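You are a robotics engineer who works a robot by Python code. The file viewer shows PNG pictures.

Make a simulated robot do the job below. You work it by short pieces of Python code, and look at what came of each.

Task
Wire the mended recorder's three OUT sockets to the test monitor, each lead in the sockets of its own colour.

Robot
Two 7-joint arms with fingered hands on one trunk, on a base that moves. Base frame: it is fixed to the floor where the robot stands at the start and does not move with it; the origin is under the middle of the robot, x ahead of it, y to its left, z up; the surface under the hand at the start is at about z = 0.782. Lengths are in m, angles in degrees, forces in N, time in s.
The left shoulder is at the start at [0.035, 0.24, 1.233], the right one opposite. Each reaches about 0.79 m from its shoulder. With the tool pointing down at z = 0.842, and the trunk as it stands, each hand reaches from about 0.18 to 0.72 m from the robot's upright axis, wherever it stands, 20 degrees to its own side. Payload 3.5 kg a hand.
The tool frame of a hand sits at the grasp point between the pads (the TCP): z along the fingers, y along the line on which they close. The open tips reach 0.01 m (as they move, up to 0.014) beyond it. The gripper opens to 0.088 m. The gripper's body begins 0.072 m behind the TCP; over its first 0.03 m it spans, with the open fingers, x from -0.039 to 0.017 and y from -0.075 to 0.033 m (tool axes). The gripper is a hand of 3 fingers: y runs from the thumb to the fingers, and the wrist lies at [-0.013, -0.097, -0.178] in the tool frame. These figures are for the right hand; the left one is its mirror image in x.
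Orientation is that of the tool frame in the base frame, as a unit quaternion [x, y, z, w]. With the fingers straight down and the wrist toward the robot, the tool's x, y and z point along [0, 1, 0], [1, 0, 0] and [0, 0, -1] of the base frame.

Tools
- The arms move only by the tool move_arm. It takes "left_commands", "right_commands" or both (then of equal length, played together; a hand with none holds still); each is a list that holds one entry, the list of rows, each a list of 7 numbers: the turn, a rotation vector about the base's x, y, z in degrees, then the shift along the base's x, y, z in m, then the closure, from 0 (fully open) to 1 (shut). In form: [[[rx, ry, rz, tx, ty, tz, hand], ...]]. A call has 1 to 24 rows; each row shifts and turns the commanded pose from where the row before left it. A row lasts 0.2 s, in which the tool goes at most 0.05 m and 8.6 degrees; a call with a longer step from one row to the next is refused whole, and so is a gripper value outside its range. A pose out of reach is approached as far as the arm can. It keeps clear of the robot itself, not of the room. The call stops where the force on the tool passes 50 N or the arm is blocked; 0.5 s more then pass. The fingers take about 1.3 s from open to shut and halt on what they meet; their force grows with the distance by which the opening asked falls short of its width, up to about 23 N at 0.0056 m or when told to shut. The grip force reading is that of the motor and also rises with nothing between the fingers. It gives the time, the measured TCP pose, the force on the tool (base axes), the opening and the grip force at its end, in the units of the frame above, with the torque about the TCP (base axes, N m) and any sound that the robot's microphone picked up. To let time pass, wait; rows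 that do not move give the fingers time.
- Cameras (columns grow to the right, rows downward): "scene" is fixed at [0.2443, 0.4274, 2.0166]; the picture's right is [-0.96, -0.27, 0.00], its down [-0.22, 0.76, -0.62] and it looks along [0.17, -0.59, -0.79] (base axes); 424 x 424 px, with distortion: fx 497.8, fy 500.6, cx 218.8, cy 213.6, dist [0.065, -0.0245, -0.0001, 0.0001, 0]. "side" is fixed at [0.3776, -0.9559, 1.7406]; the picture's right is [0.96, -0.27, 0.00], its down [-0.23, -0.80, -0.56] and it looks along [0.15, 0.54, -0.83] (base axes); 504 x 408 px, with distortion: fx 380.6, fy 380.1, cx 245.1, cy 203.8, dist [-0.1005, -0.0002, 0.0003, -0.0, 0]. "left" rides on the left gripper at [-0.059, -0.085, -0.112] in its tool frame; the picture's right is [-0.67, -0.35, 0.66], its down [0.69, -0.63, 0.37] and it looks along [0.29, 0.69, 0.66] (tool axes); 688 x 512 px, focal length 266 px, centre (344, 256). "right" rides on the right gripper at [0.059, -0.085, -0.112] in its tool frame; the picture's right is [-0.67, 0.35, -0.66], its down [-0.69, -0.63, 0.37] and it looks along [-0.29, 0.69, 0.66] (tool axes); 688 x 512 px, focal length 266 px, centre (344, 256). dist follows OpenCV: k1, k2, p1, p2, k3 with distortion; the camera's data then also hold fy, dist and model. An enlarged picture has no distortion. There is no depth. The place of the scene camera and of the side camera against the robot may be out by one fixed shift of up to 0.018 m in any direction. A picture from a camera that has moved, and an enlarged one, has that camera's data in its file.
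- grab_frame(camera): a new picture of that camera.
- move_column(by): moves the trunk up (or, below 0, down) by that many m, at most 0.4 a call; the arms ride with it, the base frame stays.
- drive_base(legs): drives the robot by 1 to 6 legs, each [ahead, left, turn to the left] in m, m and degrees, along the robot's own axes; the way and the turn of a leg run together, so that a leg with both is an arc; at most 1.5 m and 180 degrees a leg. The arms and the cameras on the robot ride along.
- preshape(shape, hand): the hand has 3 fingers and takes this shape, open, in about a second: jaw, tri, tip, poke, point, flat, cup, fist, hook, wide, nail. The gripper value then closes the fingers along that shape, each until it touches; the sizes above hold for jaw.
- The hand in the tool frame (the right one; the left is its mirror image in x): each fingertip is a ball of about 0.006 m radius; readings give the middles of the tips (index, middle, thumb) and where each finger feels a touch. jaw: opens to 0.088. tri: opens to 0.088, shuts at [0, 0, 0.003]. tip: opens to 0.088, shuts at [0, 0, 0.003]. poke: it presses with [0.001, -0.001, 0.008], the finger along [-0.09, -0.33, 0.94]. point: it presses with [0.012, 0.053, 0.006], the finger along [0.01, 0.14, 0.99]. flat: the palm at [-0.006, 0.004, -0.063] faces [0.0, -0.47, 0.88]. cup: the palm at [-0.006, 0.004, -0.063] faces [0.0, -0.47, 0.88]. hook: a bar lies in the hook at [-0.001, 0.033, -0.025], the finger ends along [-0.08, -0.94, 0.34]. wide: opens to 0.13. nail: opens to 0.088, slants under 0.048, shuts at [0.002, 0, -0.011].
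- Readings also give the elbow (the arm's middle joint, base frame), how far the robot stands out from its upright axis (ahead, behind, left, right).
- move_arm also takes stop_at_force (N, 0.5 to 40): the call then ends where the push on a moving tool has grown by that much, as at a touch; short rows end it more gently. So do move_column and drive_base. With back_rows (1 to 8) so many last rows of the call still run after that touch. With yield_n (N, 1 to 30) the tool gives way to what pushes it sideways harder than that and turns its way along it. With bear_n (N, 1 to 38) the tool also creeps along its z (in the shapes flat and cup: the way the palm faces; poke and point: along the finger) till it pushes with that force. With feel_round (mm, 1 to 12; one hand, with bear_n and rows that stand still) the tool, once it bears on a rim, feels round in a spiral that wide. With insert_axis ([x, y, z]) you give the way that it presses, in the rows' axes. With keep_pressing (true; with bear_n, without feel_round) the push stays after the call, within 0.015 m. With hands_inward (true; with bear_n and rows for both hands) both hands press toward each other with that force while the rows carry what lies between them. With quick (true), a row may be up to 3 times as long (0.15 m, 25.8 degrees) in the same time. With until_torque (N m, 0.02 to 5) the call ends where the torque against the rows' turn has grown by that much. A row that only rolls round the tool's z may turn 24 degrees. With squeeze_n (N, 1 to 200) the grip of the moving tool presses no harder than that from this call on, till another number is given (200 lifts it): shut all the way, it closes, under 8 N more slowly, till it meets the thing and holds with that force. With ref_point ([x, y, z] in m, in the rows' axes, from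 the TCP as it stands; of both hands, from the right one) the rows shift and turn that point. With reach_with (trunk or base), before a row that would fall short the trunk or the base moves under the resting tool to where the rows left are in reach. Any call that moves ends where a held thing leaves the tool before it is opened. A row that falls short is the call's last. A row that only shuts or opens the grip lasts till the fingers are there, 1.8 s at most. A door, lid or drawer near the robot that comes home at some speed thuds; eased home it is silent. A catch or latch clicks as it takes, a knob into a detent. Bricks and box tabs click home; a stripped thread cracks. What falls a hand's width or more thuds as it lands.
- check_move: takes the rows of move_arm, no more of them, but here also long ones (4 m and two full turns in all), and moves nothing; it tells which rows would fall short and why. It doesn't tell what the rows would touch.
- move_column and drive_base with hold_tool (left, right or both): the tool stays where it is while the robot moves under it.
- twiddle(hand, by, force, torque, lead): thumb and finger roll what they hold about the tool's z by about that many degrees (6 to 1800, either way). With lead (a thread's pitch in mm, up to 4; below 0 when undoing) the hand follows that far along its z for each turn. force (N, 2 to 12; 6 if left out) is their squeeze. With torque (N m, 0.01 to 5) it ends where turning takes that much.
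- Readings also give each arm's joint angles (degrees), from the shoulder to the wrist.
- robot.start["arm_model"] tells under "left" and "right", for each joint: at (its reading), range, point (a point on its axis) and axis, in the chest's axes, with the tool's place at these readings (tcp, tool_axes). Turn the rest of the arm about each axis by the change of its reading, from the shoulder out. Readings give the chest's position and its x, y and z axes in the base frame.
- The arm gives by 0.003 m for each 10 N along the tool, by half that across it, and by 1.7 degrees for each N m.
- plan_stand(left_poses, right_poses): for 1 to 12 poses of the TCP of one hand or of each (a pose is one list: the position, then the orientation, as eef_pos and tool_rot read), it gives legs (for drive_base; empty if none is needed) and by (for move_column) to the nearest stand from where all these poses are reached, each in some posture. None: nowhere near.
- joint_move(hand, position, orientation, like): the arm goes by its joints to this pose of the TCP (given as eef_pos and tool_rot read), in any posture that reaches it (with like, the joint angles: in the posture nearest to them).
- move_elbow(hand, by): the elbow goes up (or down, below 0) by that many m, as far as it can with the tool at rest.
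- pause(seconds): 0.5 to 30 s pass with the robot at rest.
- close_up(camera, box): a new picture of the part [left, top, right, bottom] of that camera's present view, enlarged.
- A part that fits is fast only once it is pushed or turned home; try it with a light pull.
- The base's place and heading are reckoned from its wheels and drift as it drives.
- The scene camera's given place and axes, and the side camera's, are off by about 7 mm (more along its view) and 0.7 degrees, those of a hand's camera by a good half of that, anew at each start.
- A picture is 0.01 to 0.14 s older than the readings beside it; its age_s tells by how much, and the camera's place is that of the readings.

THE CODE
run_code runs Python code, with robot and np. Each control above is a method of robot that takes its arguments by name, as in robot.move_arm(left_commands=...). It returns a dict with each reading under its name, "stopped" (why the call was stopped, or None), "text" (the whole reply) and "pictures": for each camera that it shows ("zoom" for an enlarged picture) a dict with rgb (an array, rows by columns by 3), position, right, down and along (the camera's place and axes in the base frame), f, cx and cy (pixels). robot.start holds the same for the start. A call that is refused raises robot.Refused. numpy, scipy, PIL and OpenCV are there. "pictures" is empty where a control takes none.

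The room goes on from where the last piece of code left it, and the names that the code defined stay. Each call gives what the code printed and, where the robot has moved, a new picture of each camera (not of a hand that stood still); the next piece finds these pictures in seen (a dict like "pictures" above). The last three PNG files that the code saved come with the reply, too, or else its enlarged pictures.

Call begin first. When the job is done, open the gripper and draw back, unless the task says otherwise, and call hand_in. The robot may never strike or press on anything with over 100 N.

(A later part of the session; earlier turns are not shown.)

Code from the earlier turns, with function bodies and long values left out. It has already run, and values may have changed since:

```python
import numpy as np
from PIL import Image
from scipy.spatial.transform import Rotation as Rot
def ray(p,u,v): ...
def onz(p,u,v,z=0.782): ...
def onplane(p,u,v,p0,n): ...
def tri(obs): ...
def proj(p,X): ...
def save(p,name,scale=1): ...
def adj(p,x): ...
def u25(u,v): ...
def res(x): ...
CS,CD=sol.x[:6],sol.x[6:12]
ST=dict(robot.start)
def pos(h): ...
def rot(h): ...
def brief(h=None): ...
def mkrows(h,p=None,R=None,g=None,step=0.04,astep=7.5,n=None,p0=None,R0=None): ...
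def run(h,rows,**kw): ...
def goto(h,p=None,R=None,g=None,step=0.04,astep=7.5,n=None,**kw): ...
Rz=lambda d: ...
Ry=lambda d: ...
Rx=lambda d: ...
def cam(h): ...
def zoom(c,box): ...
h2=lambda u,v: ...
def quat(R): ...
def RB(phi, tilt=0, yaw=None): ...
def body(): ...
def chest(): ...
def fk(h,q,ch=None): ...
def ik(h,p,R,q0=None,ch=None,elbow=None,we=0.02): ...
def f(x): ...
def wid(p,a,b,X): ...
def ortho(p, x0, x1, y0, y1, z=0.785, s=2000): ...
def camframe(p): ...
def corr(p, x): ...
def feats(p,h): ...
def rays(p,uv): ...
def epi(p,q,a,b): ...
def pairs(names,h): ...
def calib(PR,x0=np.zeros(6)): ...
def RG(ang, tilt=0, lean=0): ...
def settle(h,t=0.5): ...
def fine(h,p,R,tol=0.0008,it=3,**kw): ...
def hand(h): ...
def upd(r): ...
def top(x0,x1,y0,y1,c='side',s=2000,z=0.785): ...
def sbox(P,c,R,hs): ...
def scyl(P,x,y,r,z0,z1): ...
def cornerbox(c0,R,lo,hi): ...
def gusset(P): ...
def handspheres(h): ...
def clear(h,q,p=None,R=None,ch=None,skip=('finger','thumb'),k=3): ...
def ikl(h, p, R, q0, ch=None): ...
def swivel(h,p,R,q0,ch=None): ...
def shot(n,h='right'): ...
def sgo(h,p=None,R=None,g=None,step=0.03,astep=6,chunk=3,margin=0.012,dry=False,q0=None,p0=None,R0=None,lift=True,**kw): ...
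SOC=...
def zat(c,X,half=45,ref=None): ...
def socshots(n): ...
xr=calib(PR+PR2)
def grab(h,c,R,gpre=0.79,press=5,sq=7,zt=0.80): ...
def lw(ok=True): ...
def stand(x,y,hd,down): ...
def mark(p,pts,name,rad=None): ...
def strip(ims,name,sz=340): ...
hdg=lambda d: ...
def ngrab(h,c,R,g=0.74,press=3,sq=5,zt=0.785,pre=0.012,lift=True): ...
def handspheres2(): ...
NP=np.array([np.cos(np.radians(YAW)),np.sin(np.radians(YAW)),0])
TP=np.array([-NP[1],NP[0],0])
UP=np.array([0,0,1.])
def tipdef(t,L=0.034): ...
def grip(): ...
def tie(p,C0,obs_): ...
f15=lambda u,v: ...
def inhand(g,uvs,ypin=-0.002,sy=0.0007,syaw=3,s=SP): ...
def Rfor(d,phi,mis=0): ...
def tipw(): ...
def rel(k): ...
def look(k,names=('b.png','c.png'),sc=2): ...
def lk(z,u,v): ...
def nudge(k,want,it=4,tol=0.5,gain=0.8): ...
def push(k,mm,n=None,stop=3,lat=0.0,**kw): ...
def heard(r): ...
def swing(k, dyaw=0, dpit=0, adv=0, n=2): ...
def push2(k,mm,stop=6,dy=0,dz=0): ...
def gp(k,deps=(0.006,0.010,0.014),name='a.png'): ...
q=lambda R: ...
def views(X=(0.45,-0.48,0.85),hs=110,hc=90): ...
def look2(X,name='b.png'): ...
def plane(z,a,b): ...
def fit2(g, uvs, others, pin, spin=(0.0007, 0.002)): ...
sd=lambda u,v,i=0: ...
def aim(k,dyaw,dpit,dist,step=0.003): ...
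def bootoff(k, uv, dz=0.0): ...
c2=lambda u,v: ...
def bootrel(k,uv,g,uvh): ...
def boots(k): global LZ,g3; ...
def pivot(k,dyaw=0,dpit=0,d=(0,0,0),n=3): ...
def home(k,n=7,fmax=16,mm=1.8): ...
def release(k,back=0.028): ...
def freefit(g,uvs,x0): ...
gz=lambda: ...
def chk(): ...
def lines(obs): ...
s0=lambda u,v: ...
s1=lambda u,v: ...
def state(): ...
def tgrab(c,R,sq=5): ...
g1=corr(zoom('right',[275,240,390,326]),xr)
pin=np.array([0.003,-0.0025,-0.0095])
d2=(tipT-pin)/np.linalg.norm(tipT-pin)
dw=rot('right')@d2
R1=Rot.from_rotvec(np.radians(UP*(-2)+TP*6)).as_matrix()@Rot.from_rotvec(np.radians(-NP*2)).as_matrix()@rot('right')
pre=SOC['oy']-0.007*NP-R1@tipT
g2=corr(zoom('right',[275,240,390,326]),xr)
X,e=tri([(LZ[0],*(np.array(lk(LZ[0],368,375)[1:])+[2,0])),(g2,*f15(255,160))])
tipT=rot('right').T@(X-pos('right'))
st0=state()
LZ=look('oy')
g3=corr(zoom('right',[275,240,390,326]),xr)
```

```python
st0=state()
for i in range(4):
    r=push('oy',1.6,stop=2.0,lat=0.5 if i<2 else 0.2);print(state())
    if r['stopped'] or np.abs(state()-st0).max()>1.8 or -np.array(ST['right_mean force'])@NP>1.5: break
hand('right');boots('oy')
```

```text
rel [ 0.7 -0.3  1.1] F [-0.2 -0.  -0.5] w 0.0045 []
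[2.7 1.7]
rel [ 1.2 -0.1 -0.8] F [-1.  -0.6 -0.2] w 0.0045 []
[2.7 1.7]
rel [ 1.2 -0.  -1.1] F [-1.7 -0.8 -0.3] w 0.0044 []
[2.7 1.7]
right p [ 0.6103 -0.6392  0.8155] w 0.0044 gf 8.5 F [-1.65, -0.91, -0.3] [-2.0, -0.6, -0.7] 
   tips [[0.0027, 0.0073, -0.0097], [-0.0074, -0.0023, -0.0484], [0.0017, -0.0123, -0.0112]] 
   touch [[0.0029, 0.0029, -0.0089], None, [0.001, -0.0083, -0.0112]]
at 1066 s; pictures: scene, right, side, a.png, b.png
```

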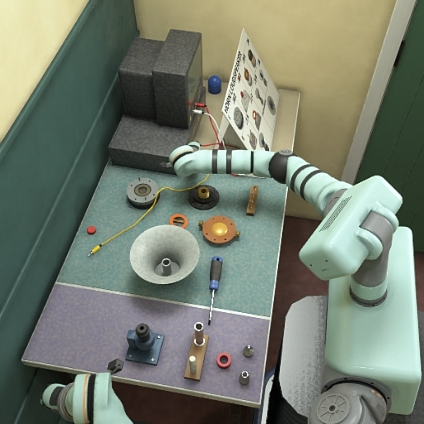

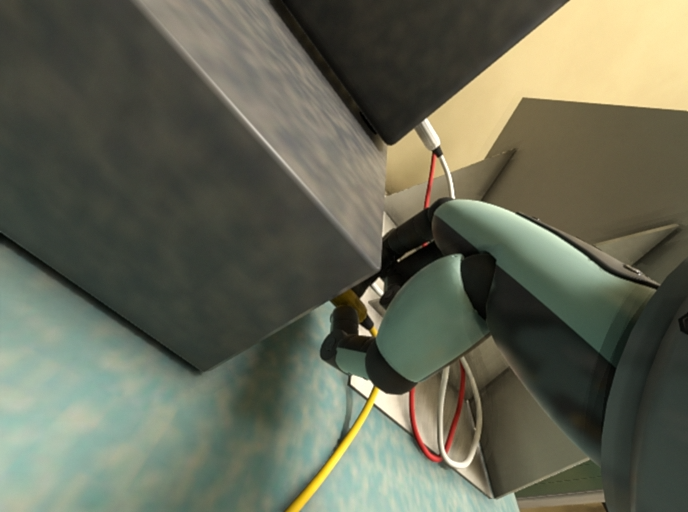

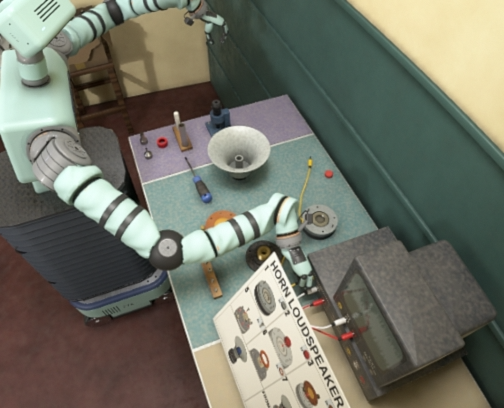

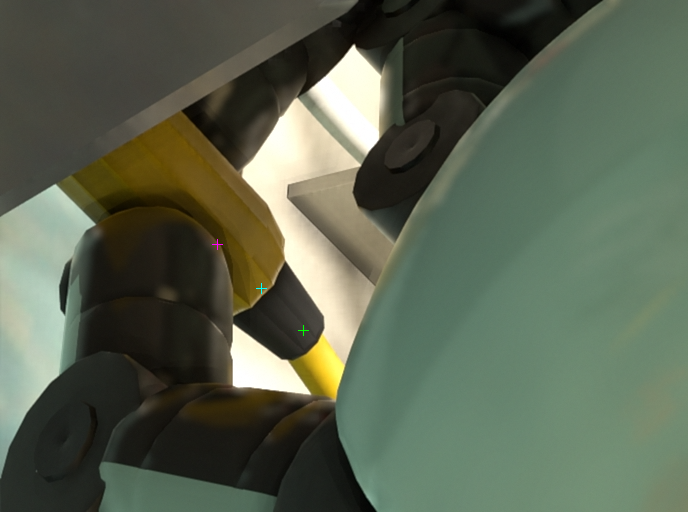

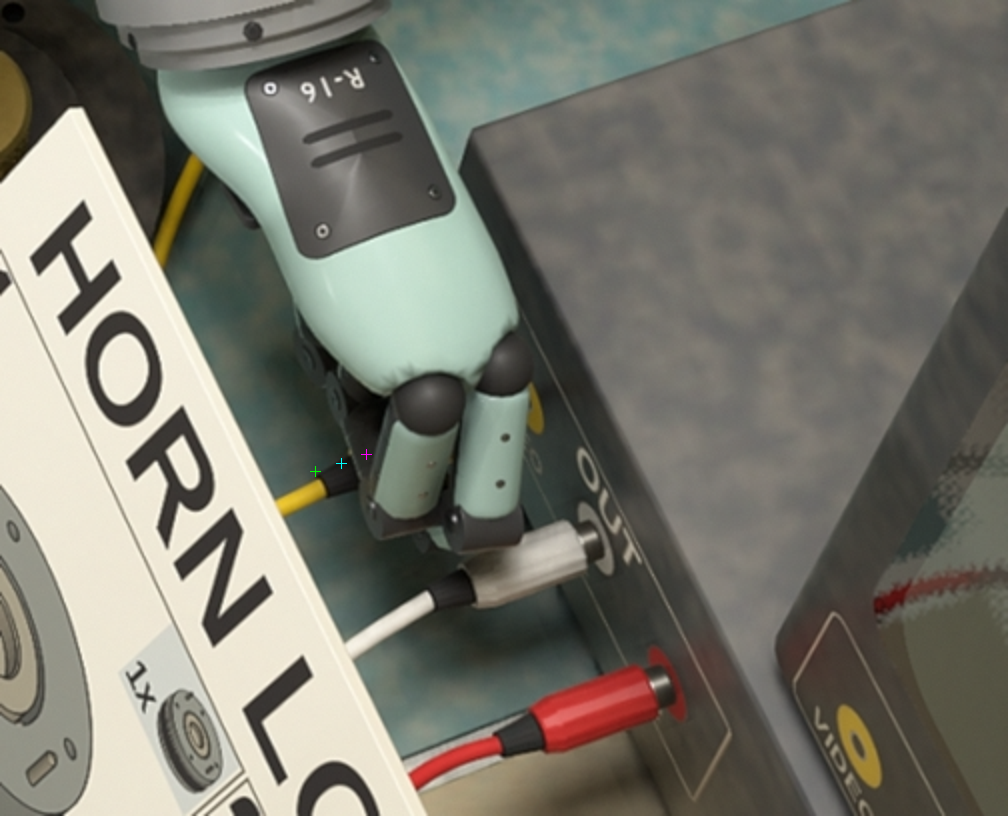

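```python
r=push2('oy',0.5,stop=6,dy=1.2,dz=0.8)
r=push2('oy',0.7,stop=6,dy=1.2,dz=0.8)
pivot('oy',dyaw=1,dpit=3,d=(0.7,0,0))
pivot('oy',dyaw=1,dpit=3,d=(0.7,0,0))
hand('right');boots('oy')
```

```text
rel [1.8 1.8 0.1] F [-2.3 -0.8 -0. ] M [0.02, 0.01, -0.02] w 0.0044 []
rel [3.3 2.7 1. ] F [-2.6 -0.7  0.1] M [0.03, -0.01, -0.03] w 0.0044 []
pinch [-28.6   4.4   2.7] F [-2.3 -0.7  0.3] M [0.02, 0.0, 0.02] w 0.0044
pinch [-27.1   3.1   2.7] F [-3.8 -0.9 -0.5] M [0.0, -0.05, -0.02] w 0.0044
right p [ 0.6142 -0.6372  0.8164] w 0.0044 gf 8.5 F [-3.73, -1.17, -0.48] [-3.6, -1.3, -0.9] 
   tips [[0.0027, 0.0073, -0.0097], [-0.0074, -0.0023, -0.0484], [0.0017, -0.0123, -0.0112]] 
   touch [[0.0032, 0.0041, -0.0104], None, [0.0019, -0.0069, -0.0113]]
at 1070 s; pictures: scene, right, side, a.png, b.png
```

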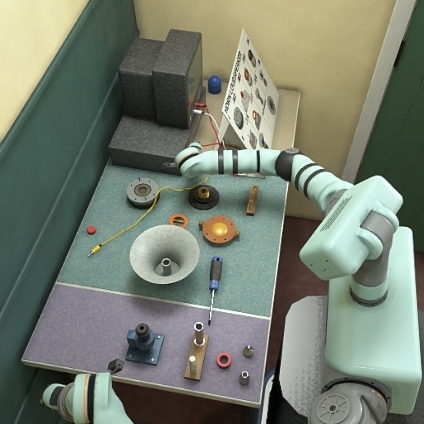

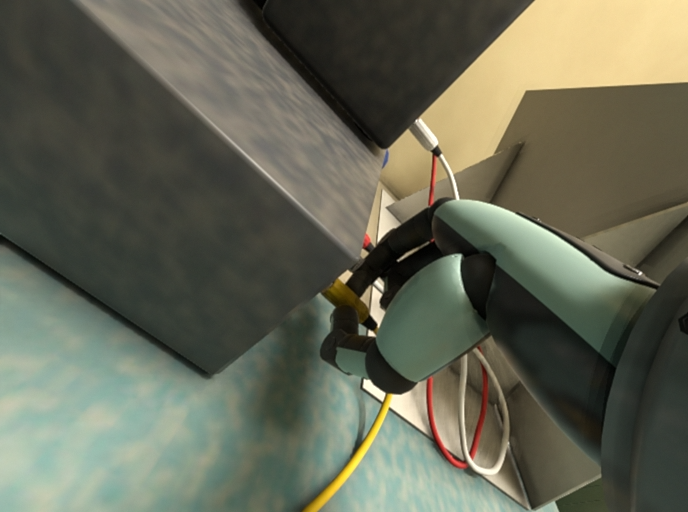

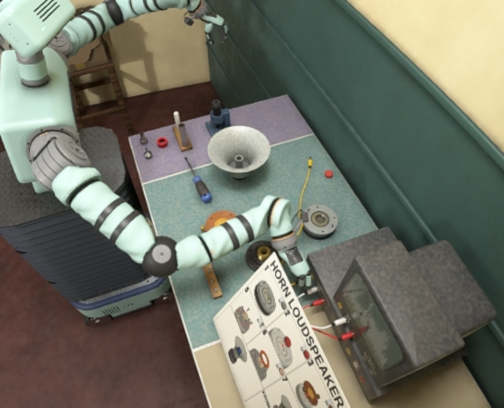

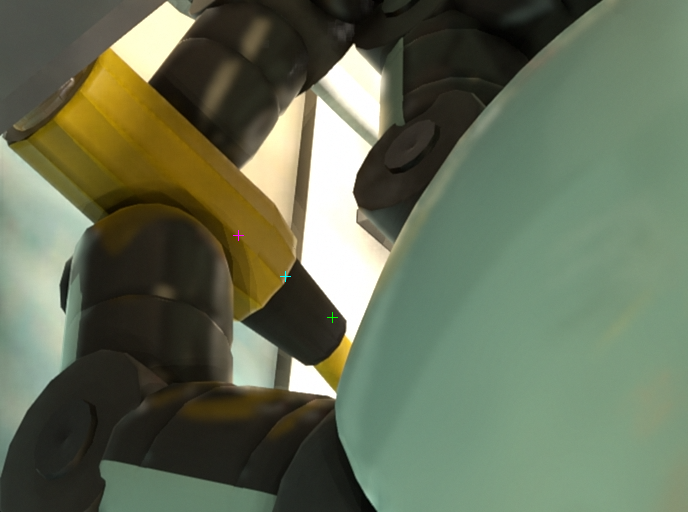

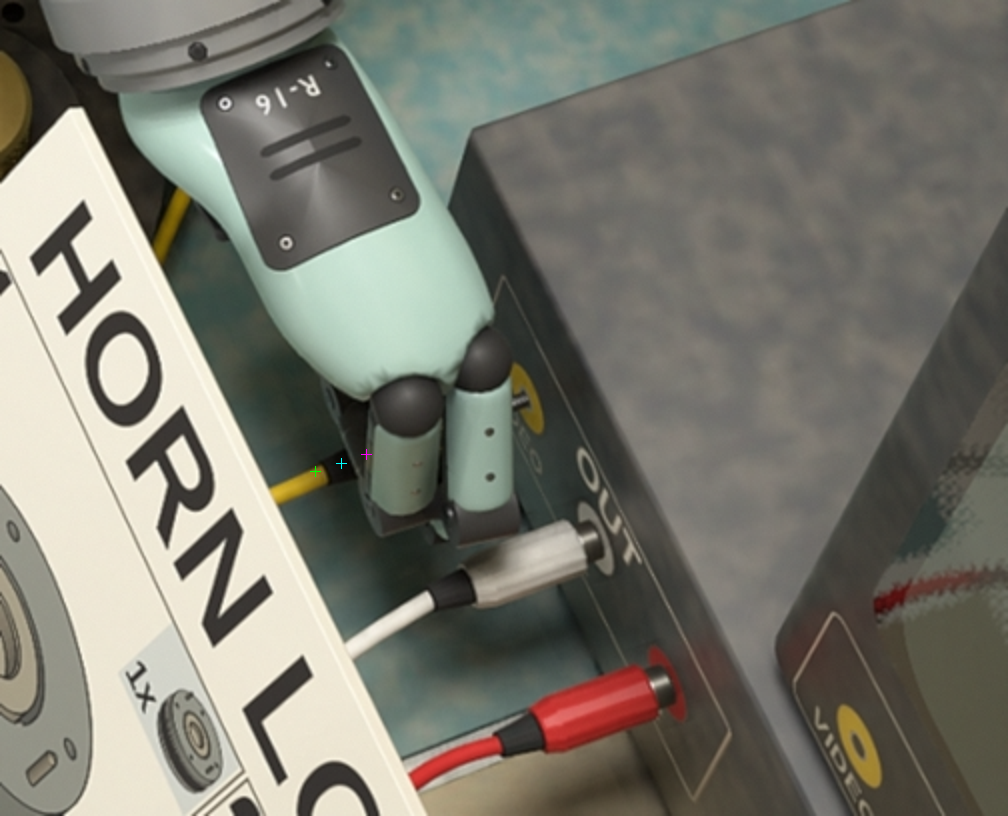

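```python
pivot('oy',dyaw=0.5,dpit=2,d=(0.5,0,0.3))
run('right',[[0,0,0,0,0,0,1.0]]*2,squeeze_n=14)
r=push2('oy',1.6,stop=5);hand('right')
run('right',[[0,0,0,0,0,0,1.0]]*2,squeeze_n=20);settle('right');hand('right')
if ST['right_grip_force']>16 and ST['right_width']>0.003: print(home('oy',n=9))
hand('right');boots('oy')
print(clear('right',np.array(ST['right_joint angles'],float),pos('right'),rot('right'),skip=()))
```

```text
pinch [-26.2   3.4   2.6] F [-4.1 -0.8 -0.8] M [0.05, -0.08, 0.0] w 0.0044
rel [6.7 4.7 4.2] F [-3.  -1.1 -0. ] M [0.05, -0.01, -0.05] w 0.0042 []
right p [ 0.6171 -0.6355  0.8158] w 0.0042 gf 13.8 F [-2.95, -1.32, -0.05] [-3.3, -1.9, 0.0] 
   tips [[0.0027, 0.0073, -0.0097], [-0.0074, -0.0023, -0.0484], [0.0021, -0.0116, -0.0121]] 
   touch [[0.0026, 0.0043, -0.0099], None, [0.0017, -0.0071, -0.0111]]
right p [ 0.6171 -0.6357  0.8157] w 0.0042 gf 20.8 F [-3.13, -1.81, -0.07] [-2.9, -1.3, -0.7] 
   tips [[0.0027, 0.0073, -0.0097], [-0.0074, -0.0023, -0.0484], [0.0016, -0.0101, -0.012]] 
   touch [[0.003, 0.0035, -0.0097], None, [0.0021, -0.0064, -0.0121]]
rel [7.2 2.7 5.3] F [-4.2 -1.3 -0.4] M [0.01, -0.02, -0.07] w 0.0042 []
rel [8.5 2.4 6.1] F [-7.5  0.3 -0.5] M [-0.03, -0.07, 0.01] w 0.0043 []
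rel [9.4 1.7 5.6] F [-11.2   0.3  -0.6] M [-0.01, -0.11, 0.01] w 0.0042 []
rel [10.4  3.   4.6] F [-12.8   0.2  -0.6] M [-0.01, -0.11, 0.01] w 0.0043 []
rel [14.9  3.6  5.5] F [-8.7  0.  -0.2] M [0.02, -0.07, 0.0] w 0.0044 ['heard: snapclock: 1082.2']
True
right p [ 0.6253 -0.6361  0.817 ] w 0.0044 gf 20.2 F [-8.65, -0.56, -0.17] [-8.7, -0.4, 0.2] 
   tips [[0.0027, 0.0073, -0.0097], [-0.0074, -0.0023, -0.0484], [0.0023, -0.0098, -0.0118]] 
   touch [[0.0033, 0.0046, -0.0109], None, [0.0021, -0.0066, -0.0121]]
[(0.007, 'finger', 'rec'), (0.028, 'thumb', 'table'), (0.044, 'finger', 'mon')]
at 1082 s; pictures: scene, right, side, a.png, b.png
```

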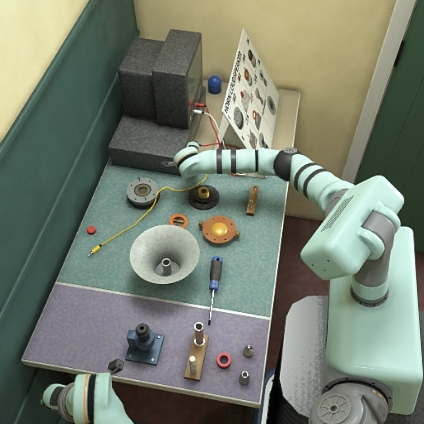

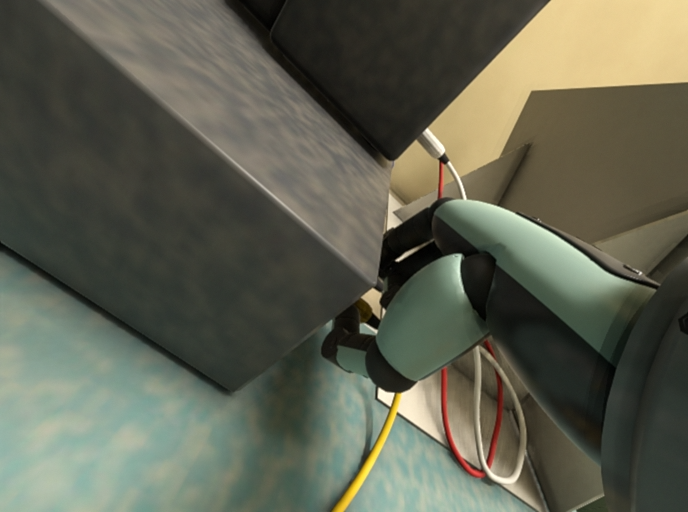

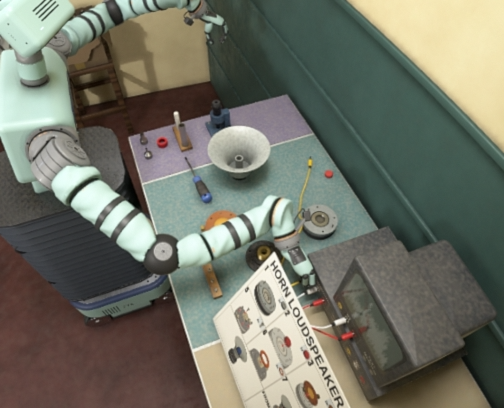

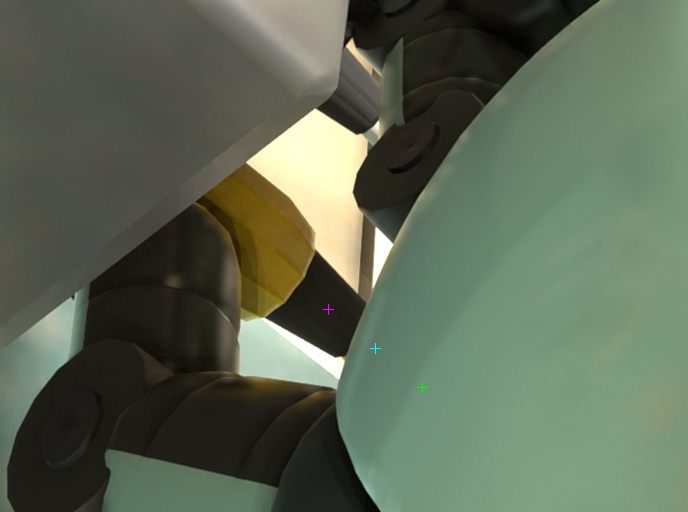

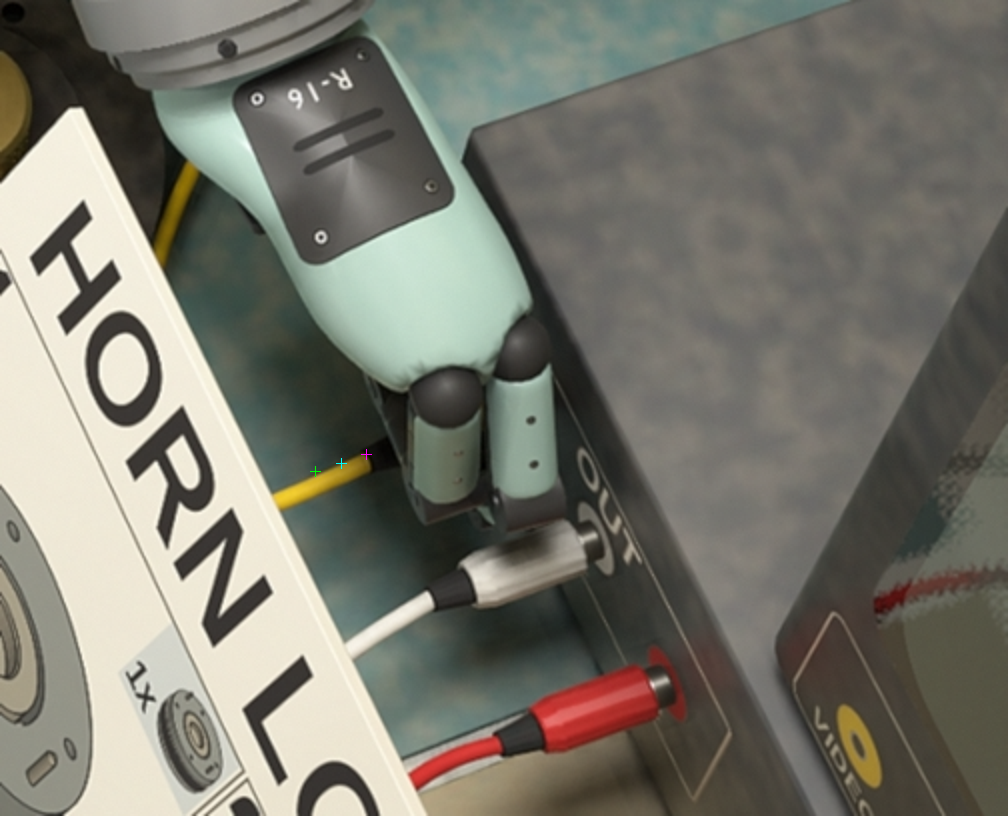

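```python
import inspect
ok=release('oy')
print(ok)
```

```text
rel [15.   3.8  5.5] F [-9.3 -0.3 -0. ] M [0.02, -0.08, 0.03] w 0.0044 []
rel [14.4  3.8  5.1] F [-6.6  0.8  0.2] M [0.02, -0.06, 0.01] w 0.0045 []
rel [12.6  3.9  4. ] F [-0.4 -0.  -0.5] M [0.0, 0.02, 0.03] w 0.0045 []
rel [11.5  3.6  5.2] F [ 2.7  0.3 -0.5] M [-0.03, 0.05, 0.02] w 0.0045 []
right p [ 0.6216 -0.6363  0.8163] w 0.0211 gf 0.1 F [0.16, -0.23, -0.12] [-0.4, -0.3, -0.3] 
   tips [[0.0014, 0.0176, -0.0104], [-0.007, -0.003, -0.0399], [0.0028, -0.0162, -0.011]] 
   touch None
right at [ 0.6187 -0.6285  0.8449] q [  43.   63.  -25.   78.   56. -119.  140.] el [0.2934, -0.5569, 0.9888] worst (0.029, 'palm', 'rec') now (0.046, 'palm', 'rec')
True
at 1092 s; pictures: scene, right, side
```

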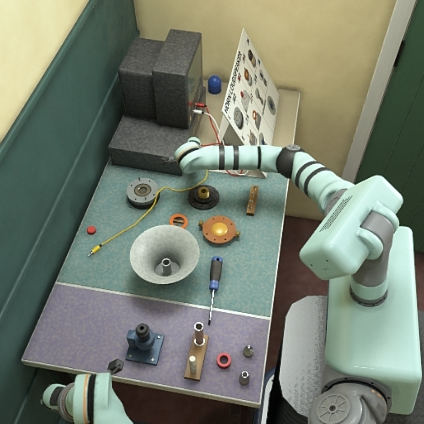

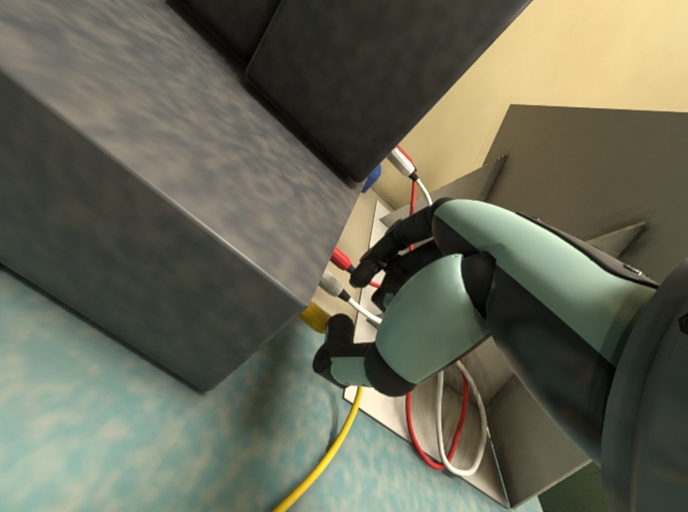

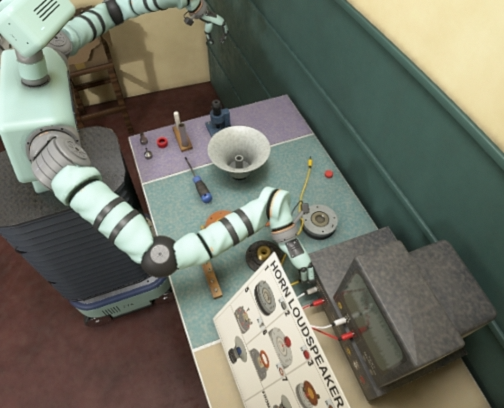

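```python
ok=sgo('right',np.array([0.615,-0.59,0.92]),rot('right'),step=0.02,stop_at_force=5)
print(ok)
q=sgo('right',np.array([0.66,-0.48,0.95]),RG(35),dry=True)
body()
```

```text
right at [ 0.6148 -0.5908  0.9173] q [  47.   62.  -18.   87.   68. -143.  150.] el [0.3042, -0.5516, 0.9978] worst (0.059, 'palm', 'rec') now (0.076, 'palm', 'board')
True
dry [ 0.66 -0.48  0.95] q [  60.   57.  -19.   84.   79. -135.  120.] ik 0.0 el [ 0.35  -0.514  1.019] worst (0.089, 'palm', 'board')
base [0.0104, -0.1014, 5.4] chest [0.049, -0.0957, 1.0993] tilt 11.7 travel [-0.179, 0.276] out [0.664, 0.245, 0.526, 0.587]
at 1097 s; pictures: scene, right, side
```

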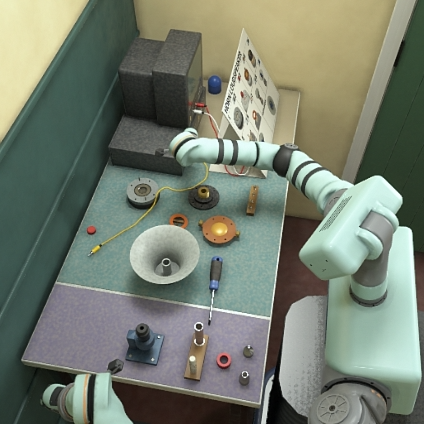

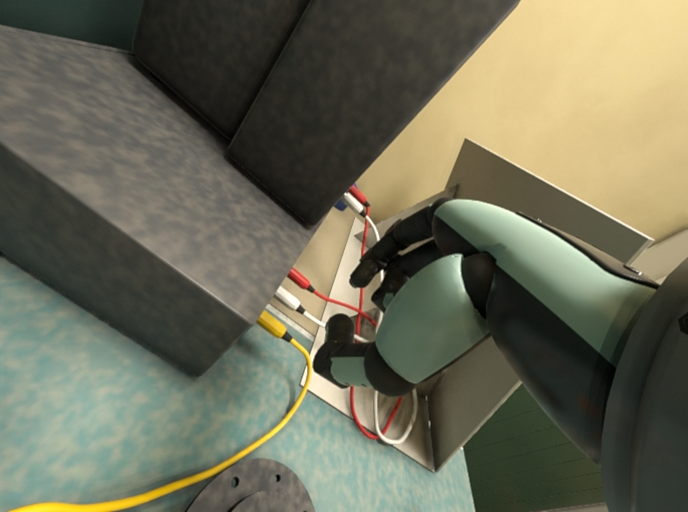

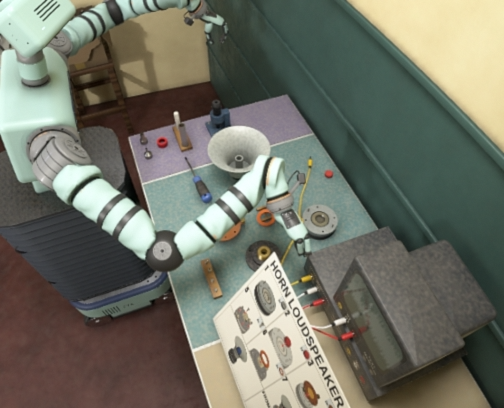

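```python
ok=sgo('right',np.array([0.66,-0.48,0.95]),RG(35))
LZ=look('oy')
im=top(0.45,0.90,-0.68,-0.15,'side',s=1800);im2=top(0.45,0.90,-0.68,-0.15,'scene',s=1800)
Image.fromarray(np.hstack([np.array(im),np.array(im2)])).save('c.png')
```

```text
right at [ 0.6595 -0.4791  0.9509] q [  60.   58.  -20.   85.   80. -136.  122.] el [0.3462, -0.5157, 1.0207] worst (0.089, 'palm', 'board') now (0.139, 'upper', 'board')
at 1099 s; pictures: scene, right, side, b.png, c.png
```

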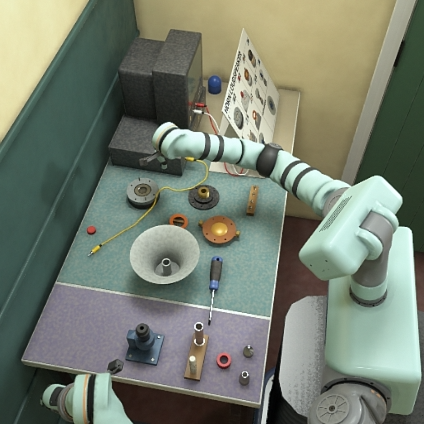

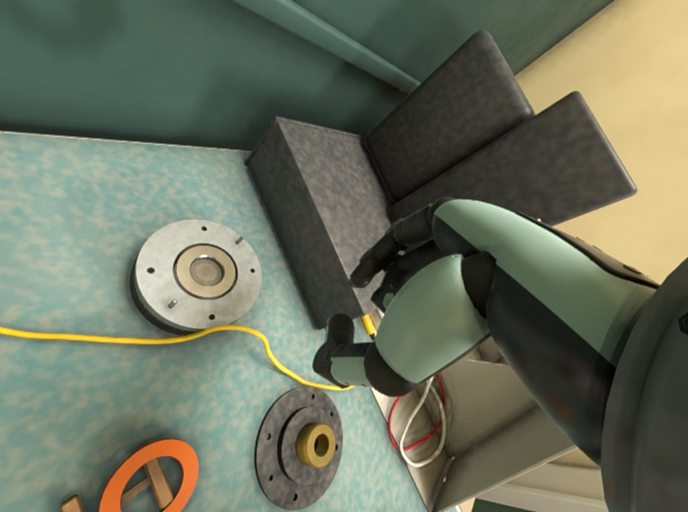

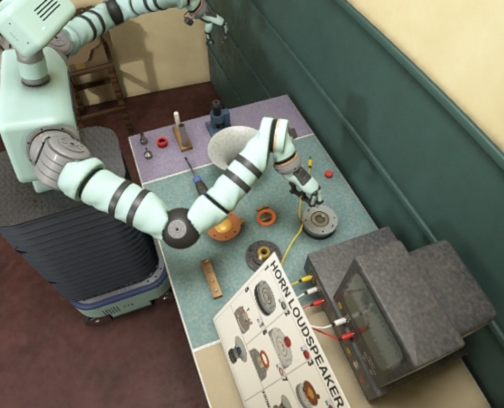

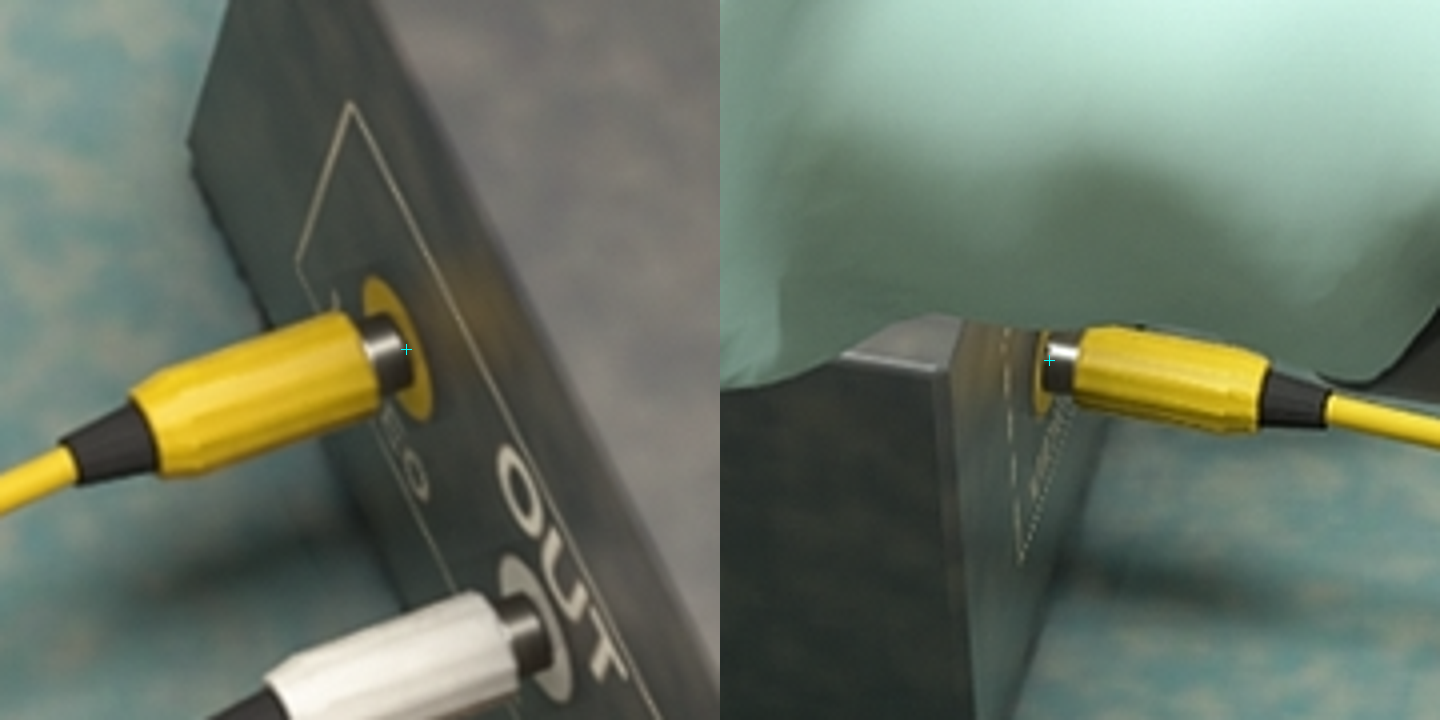

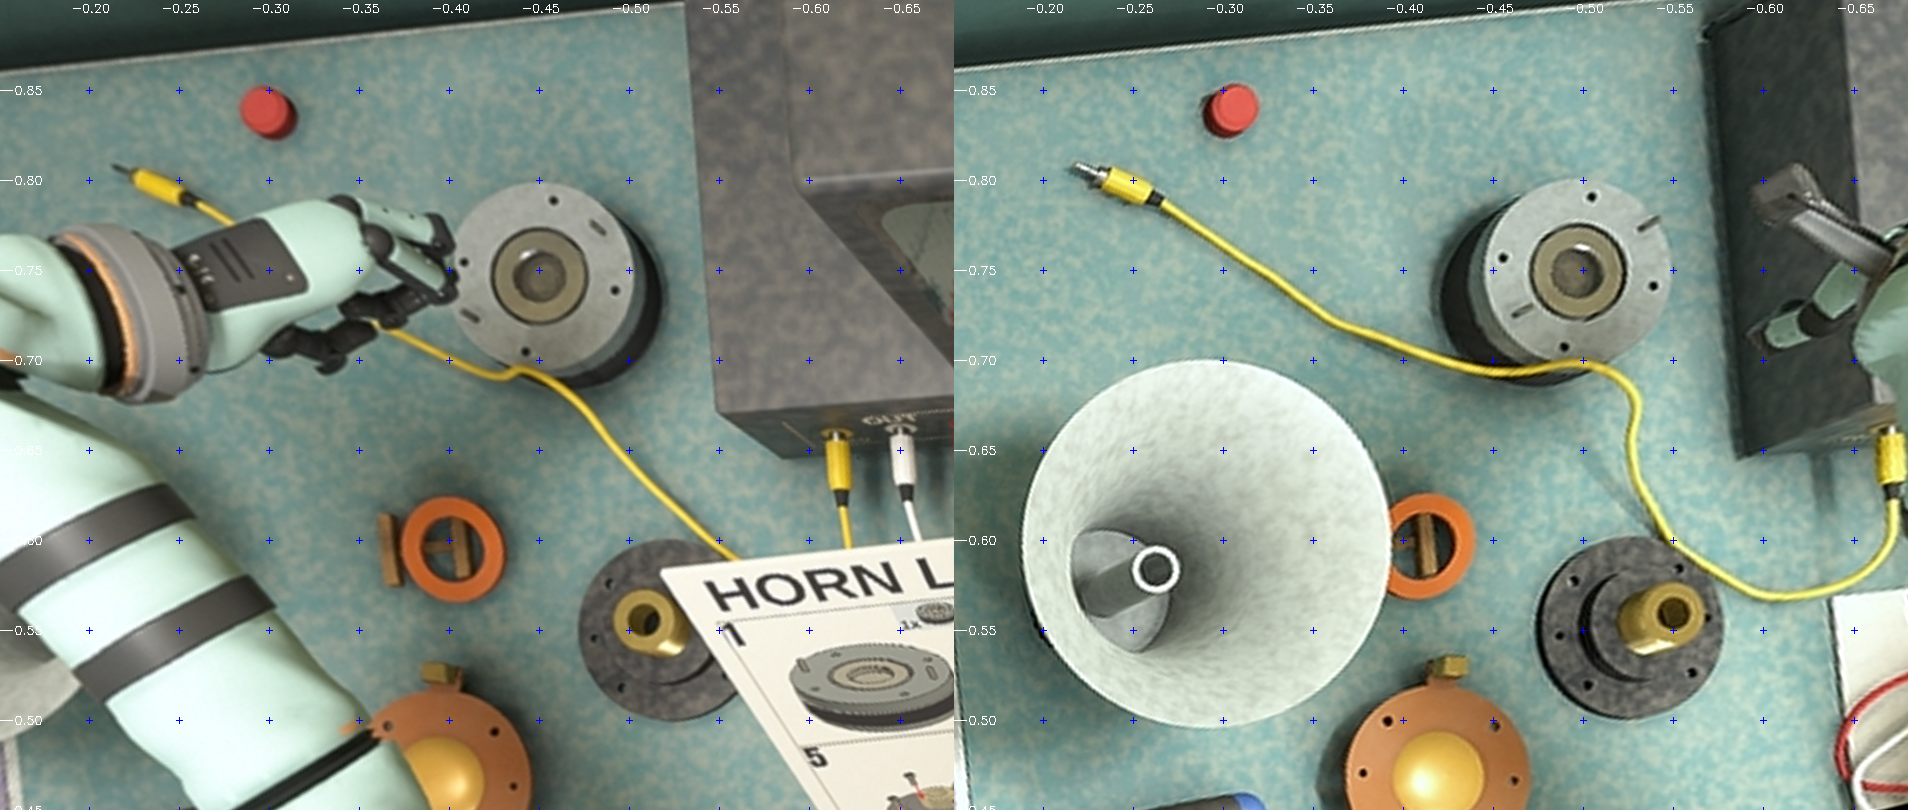

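```python
upd(robot.move_column(by=0.045,hold_tool='both'));body();print(ST['right_elbow'],ST['right_joint angles'])
q=sgo('right',np.array([0.70,-0.43,0.94]),RG(45),dry=True)
q=sgo('right',np.array([0.77,-0.32,0.90]),RG(65,tilt=6),dry=True,q0=q,p0=[0.70,-0.43,0.94],R0=RG(45))
q=sgo('right',np.array([0.793,-0.245,0.835]),RG(65,tilt=6),dry=True,q0=q,p0=[0.77,-0.32,0.90],R0=RG(65,tilt=6))
q=sgo('right',np.array([0.793,-0.245,0.78]),RG(65,tilt=6),dry=True,q0=q,p0=[0.793,-0.245,0.835],R0=RG(65,tilt=6))
print(clear('right',q,np.array([0.793,-0.245,0.78]),RG(65,tilt=6),k=6))
```

```text
base [0.0104, -0.1014, 5.4] chest [0.0322, -0.0984, 1.145] tilt 8.4 travel [-0.224, 0.231] out [0.665, 0.245, 0.517, 0.511]
[0.3297, -0.5073, 1.0575] [55.7, 54.0, -24.2, 78.7, 69.6, -123.3, 115.7]
dry [ 0.7  -0.43  0.94] q [  62.   48.  -29.   70.   63. -111.  102.] ik 0.0 el [ 0.361 -0.471  1.057] worst (0.142, 'palm', 'horn')
dry [ 0.77 -0.32  0.9 ] q [ 72.  34. -36.  46.  54. -79.  75.] ik 0.0 el [ 0.394 -0.391  1.064] worst (0.076, 'palm', 'rail')
dry [ 0.793 -0.245  0.835] q [ 170.  147. -147.   84. -164. -164.  172.] ik 0.6442 el [ 0.103 -0.606  1.077] worst (0.046, 'palm', 'rail')
dry [ 0.793 -0.245  0.78 ] q [ 170.  147. -147.   89. -164. -164.  172.] ik 0.6816 el [ 0.103 -0.606  1.077] worst (0.034, 'flange', 'horn')
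[(0.034, 'flange', 'horn'), (0.058, 'palm', 'table'), (0.062, 'palm', 'wall'), (0.071, 'palm', 'rail'), (0.121, 'wrist', 'board'), (0.132, 'wrist', 'gusset')]
at 1101 s; pictures: scene, side
```

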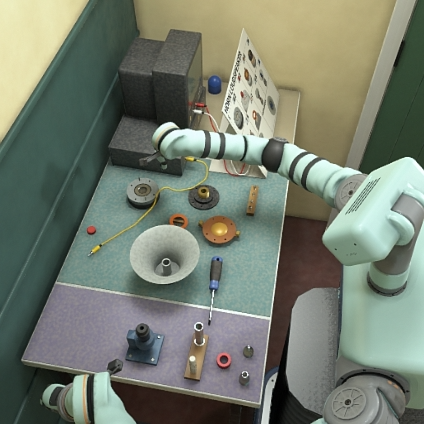

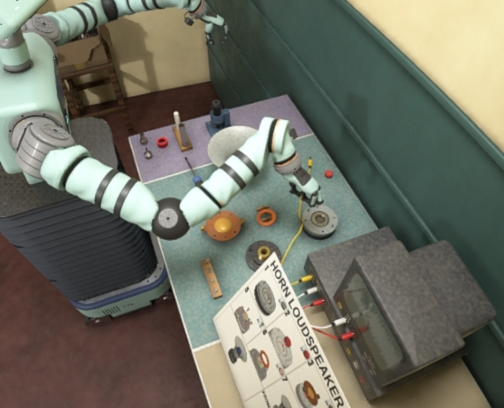

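```python
upd(robot.move_column(by=-0.094,hold_tool='both'));body();print(ST['right_elbow'],ST['right_joint angles'])
upd(robot.move_elbow(hand='right',by=0.03));print(ST['right_elbow'],ST['right_joint angles'])
def dry2():
    q=sgo('right',np.array([0.70,-0.43,0.94]),RG(45),dry=True)
    q=sgo('right',np.array([0.77,-0.32,0.90]),RG(65,tilt=6),dry=True,q0=q,p0=[0.70,-0.43,0.94],R0=RG(45))
    q=sgo('right',np.array([0.793,-0.245,0.835]),RG(65,tilt=6),dry=True,q0=q,p0=[0.77,-0.32,0.90],R0=RG(65,tilt=6))
    q=sgo('right',np.array([0.793,-0.245,0.78]),RG(65,tilt=6),dry=True,q0=q,p0=[0.793,-0.245,0.835],R0=RG(65,tilt=6))
    print(clear('right',q,np.array([0.793,-0.245,0.78]),RG(65,tilt=6),k=6))
dry2()
```

```text
base [0.0104, -0.1014, 5.4] chest [0.0719, -0.0931, 1.0426] tilt 16.1 travel [-0.13, 0.325] out [0.664, 0.245, 0.532, 0.534]
[0.3681, -0.5273, 0.9944] [67.4, 64.3, -18.0, 89.4, 96.4, -150.1, 132.6]
[0.3601, -0.5421, 1.0189] [70.7, 69.9, -27.2, 89.6, 97.3, -141.3, 131.1]
dry [ 0.7  -0.43  0.94] q [  74.   60.  -27.   82.   85. -133.  115.] ik 0.0 el [ 0.394 -0.497  0.999] worst (0.114, 'upper', 'board')
dry [ 0.77 -0.32  0.9 ] q [  79.   46.  -30.   68.   68. -104.   87.] ik 0.0 el [ 0.427 -0.43   0.981] worst (0.076, 'palm', 'rail')
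dry [ 0.793 -0.245  0.835] q [ 82.  34. -37.  54.  57. -92.  88.] ik 0.0 el [ 0.441 -0.365  0.967] worst (0.036, 'fore', 'horn')
dry [ 0.793 -0.245  0.78 ] q [ 79.  32. -39.  51.  52. -84.  86.] ik 0.0 el [ 0.435 -0.36   0.946] worst (0.004, 'fore', 'horn')
[(0.004, 'fore', 'horn'), (0.058, 'palm', 'table'), (0.062, 'palm', 'wall'), (0.071, 'palm', 'rail'), (0.081, 'upper', 'dia'), (0.136, 'upper', 'strip')]
at 1103 s; pictures: scene, side
```

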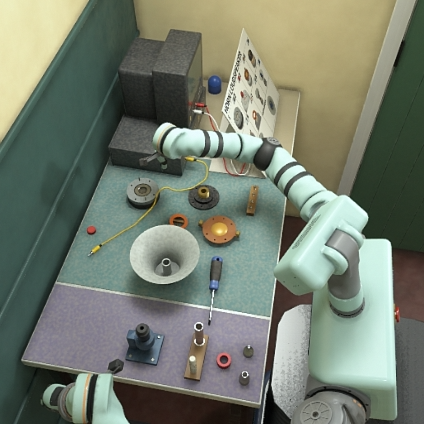

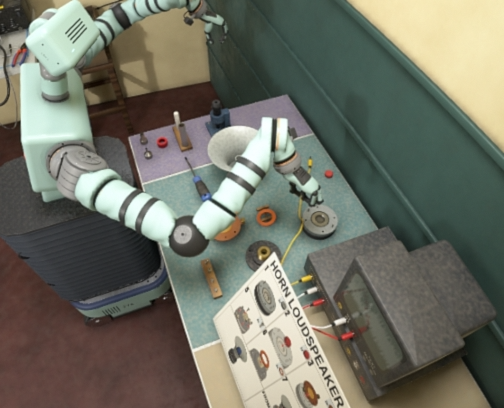

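```python
ok=sgo('right',np.array([0.70,-0.43,0.94]),RG(45))
if ok: ok=sgo('right',np.array([0.77,-0.32,0.90]),RG(65,tilt=6),g=0.74)
upd(robot.move_elbow(hand='right',by=0.06));print(ST['right_elbow'],ST['right_joint angles'])
if ok: ok=sgo('right',np.array([0.793,-0.250,0.84]),RG(65,tilt=6),g=0.74)
hand('right')
X=np.array([0.797,-0.240,0.7865])
zB=corr(zat('right',X,70),xr)
Image.fromarray(zB['rgb']).resize((int(zB['rgb'].shape[1]*1.5),int(zB['rgb'].shape[0]*1.5)),Image.BICUBIC).save('b.png')
```

```text
right at [ 0.7044 -0.4303  0.939 ] q [  75.   60.  -28.   82.   85. -132.  114.] el [0.3917, -0.4984, 1.004] worst (0.114, 'upper', 'board') now (0.122, 'upper', 'board')
right at [ 0.7678 -0.3194  0.8992] q [  79.   47.  -30.   70.   69. -105.   89.] el [0.4242, -0.4358, 0.9803] worst (0.076, 'palm', 'rail') now (0.078, 'palm', 'rail')
[0.4196, -0.458, 1.0425] [90.0, 57.1, -57.9, 70.9, 81.3, -90.8, 94.0]
right at [ 0.7916 -0.2508  0.8399] q [ 90.  43. -60.  58.  73. -85.  94.] el [0.4427, -0.3922, 1.0146] worst (0.046, 'palm', 'rail') now (0.046, 'palm', 'rail')
right p [ 0.7916 -0.2508  0.8399] w 0.0224 gf 0.0 F None [0.0, 0.4, -0.1] 
   tips [[0.0017, 0.018, -0.0107], [-0.0066, -0.0031, -0.0393], [0.0018, -0.0175, -0.0104]] 
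   touch None
at 1110 s; pictures: scene, right, side, b.png
```

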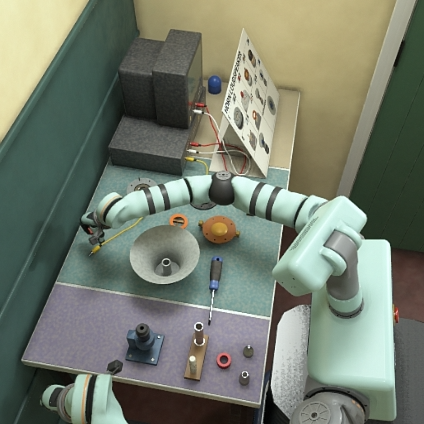

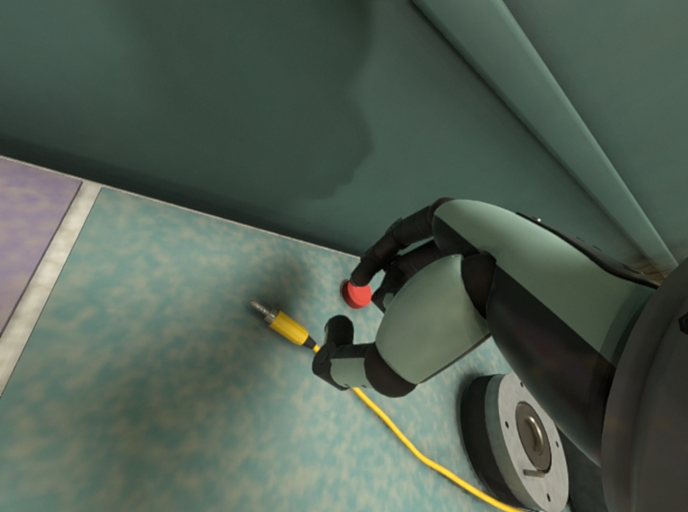

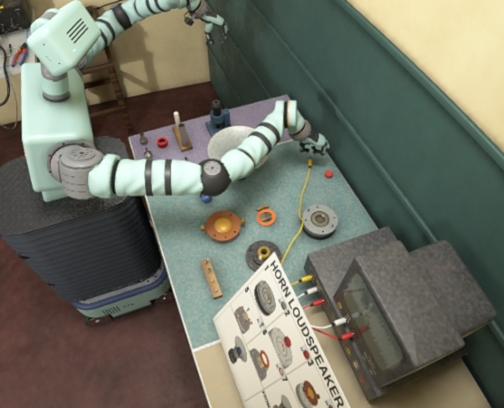

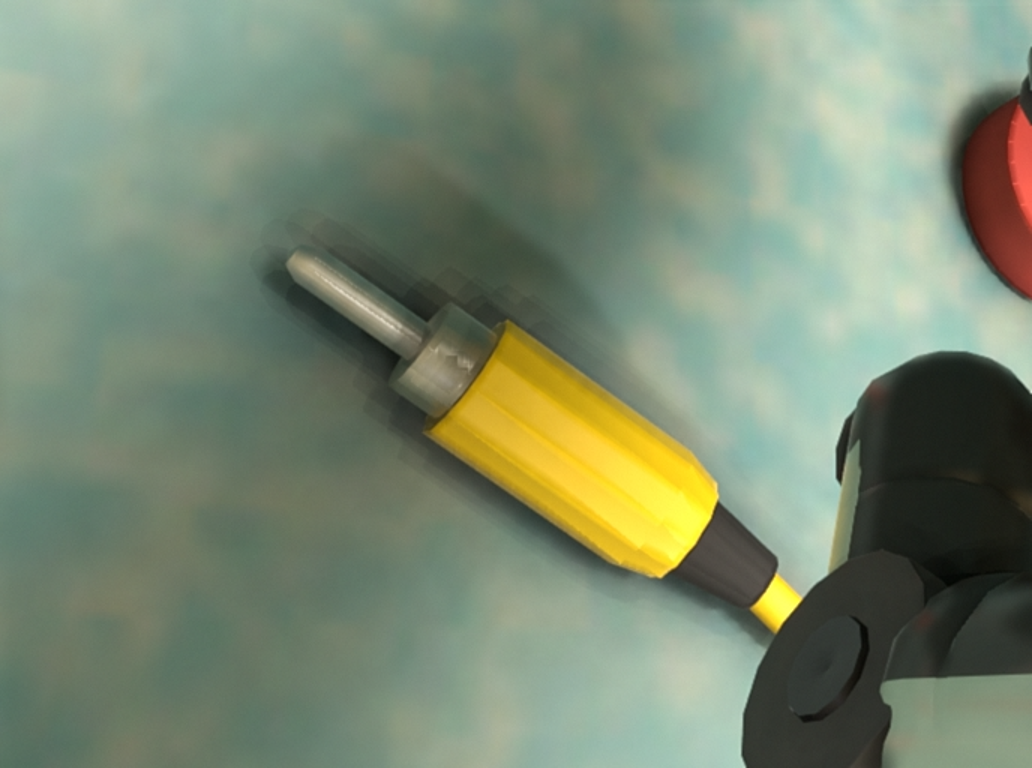

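```python
T=onz(zB,*f15(291,259),.7865);B=onz(zB,*f15(762,587),.7865);u=(T-B)/np.linalg.norm(T-B)
print(T,B,np.linalg.norm(T-B),hdg(u))
zs=adj(zat('side',(T+B)/2,22),CD)
Image.fromarray(zs['rgb']).resize((zs['rgb'].shape[1]*2,zs['rgb'].shape[0]*2),Image.BICUBIC).save('b.png')
print([ (proj(zs,X)*2).round(0) for X in (T,B)])
T2=(T+B)/2+u*0.02625;c=T2-0.033*u;Rg=RG(hdg(u),tilt=6)
q=sgo('right',np.array([c[0],c[1],0.778]),Rg,dry=True)
print(clear('right',q,np.array([c[0],c[1],0.778]),Rg,k=6))
```

```text
[ 0.8044 -0.2175  0.7865] [ 0.7832 -0.2659  0.7865] 0.05283176229492148 66.38897075316656
[array([526., 283.]), array([509., 563.])]
dry [ 0.791 -0.248  0.778] q [ 86.  39. -63.  54.  67. -75.  92.] ik 0.0 el [ 0.443 -0.382  0.982] worst (0.011, 'wrist', 'horn')
[(0.011, 'wrist', 'horn'), (0.056, 'palm', 'table'), (0.063, 'palm', 'wall'), (0.073, 'palm', 'rail'), (0.117, 'upper', 'dia'), (0.134, 'palm', 'mag')]
at 1110 s; pictures: b.png
```

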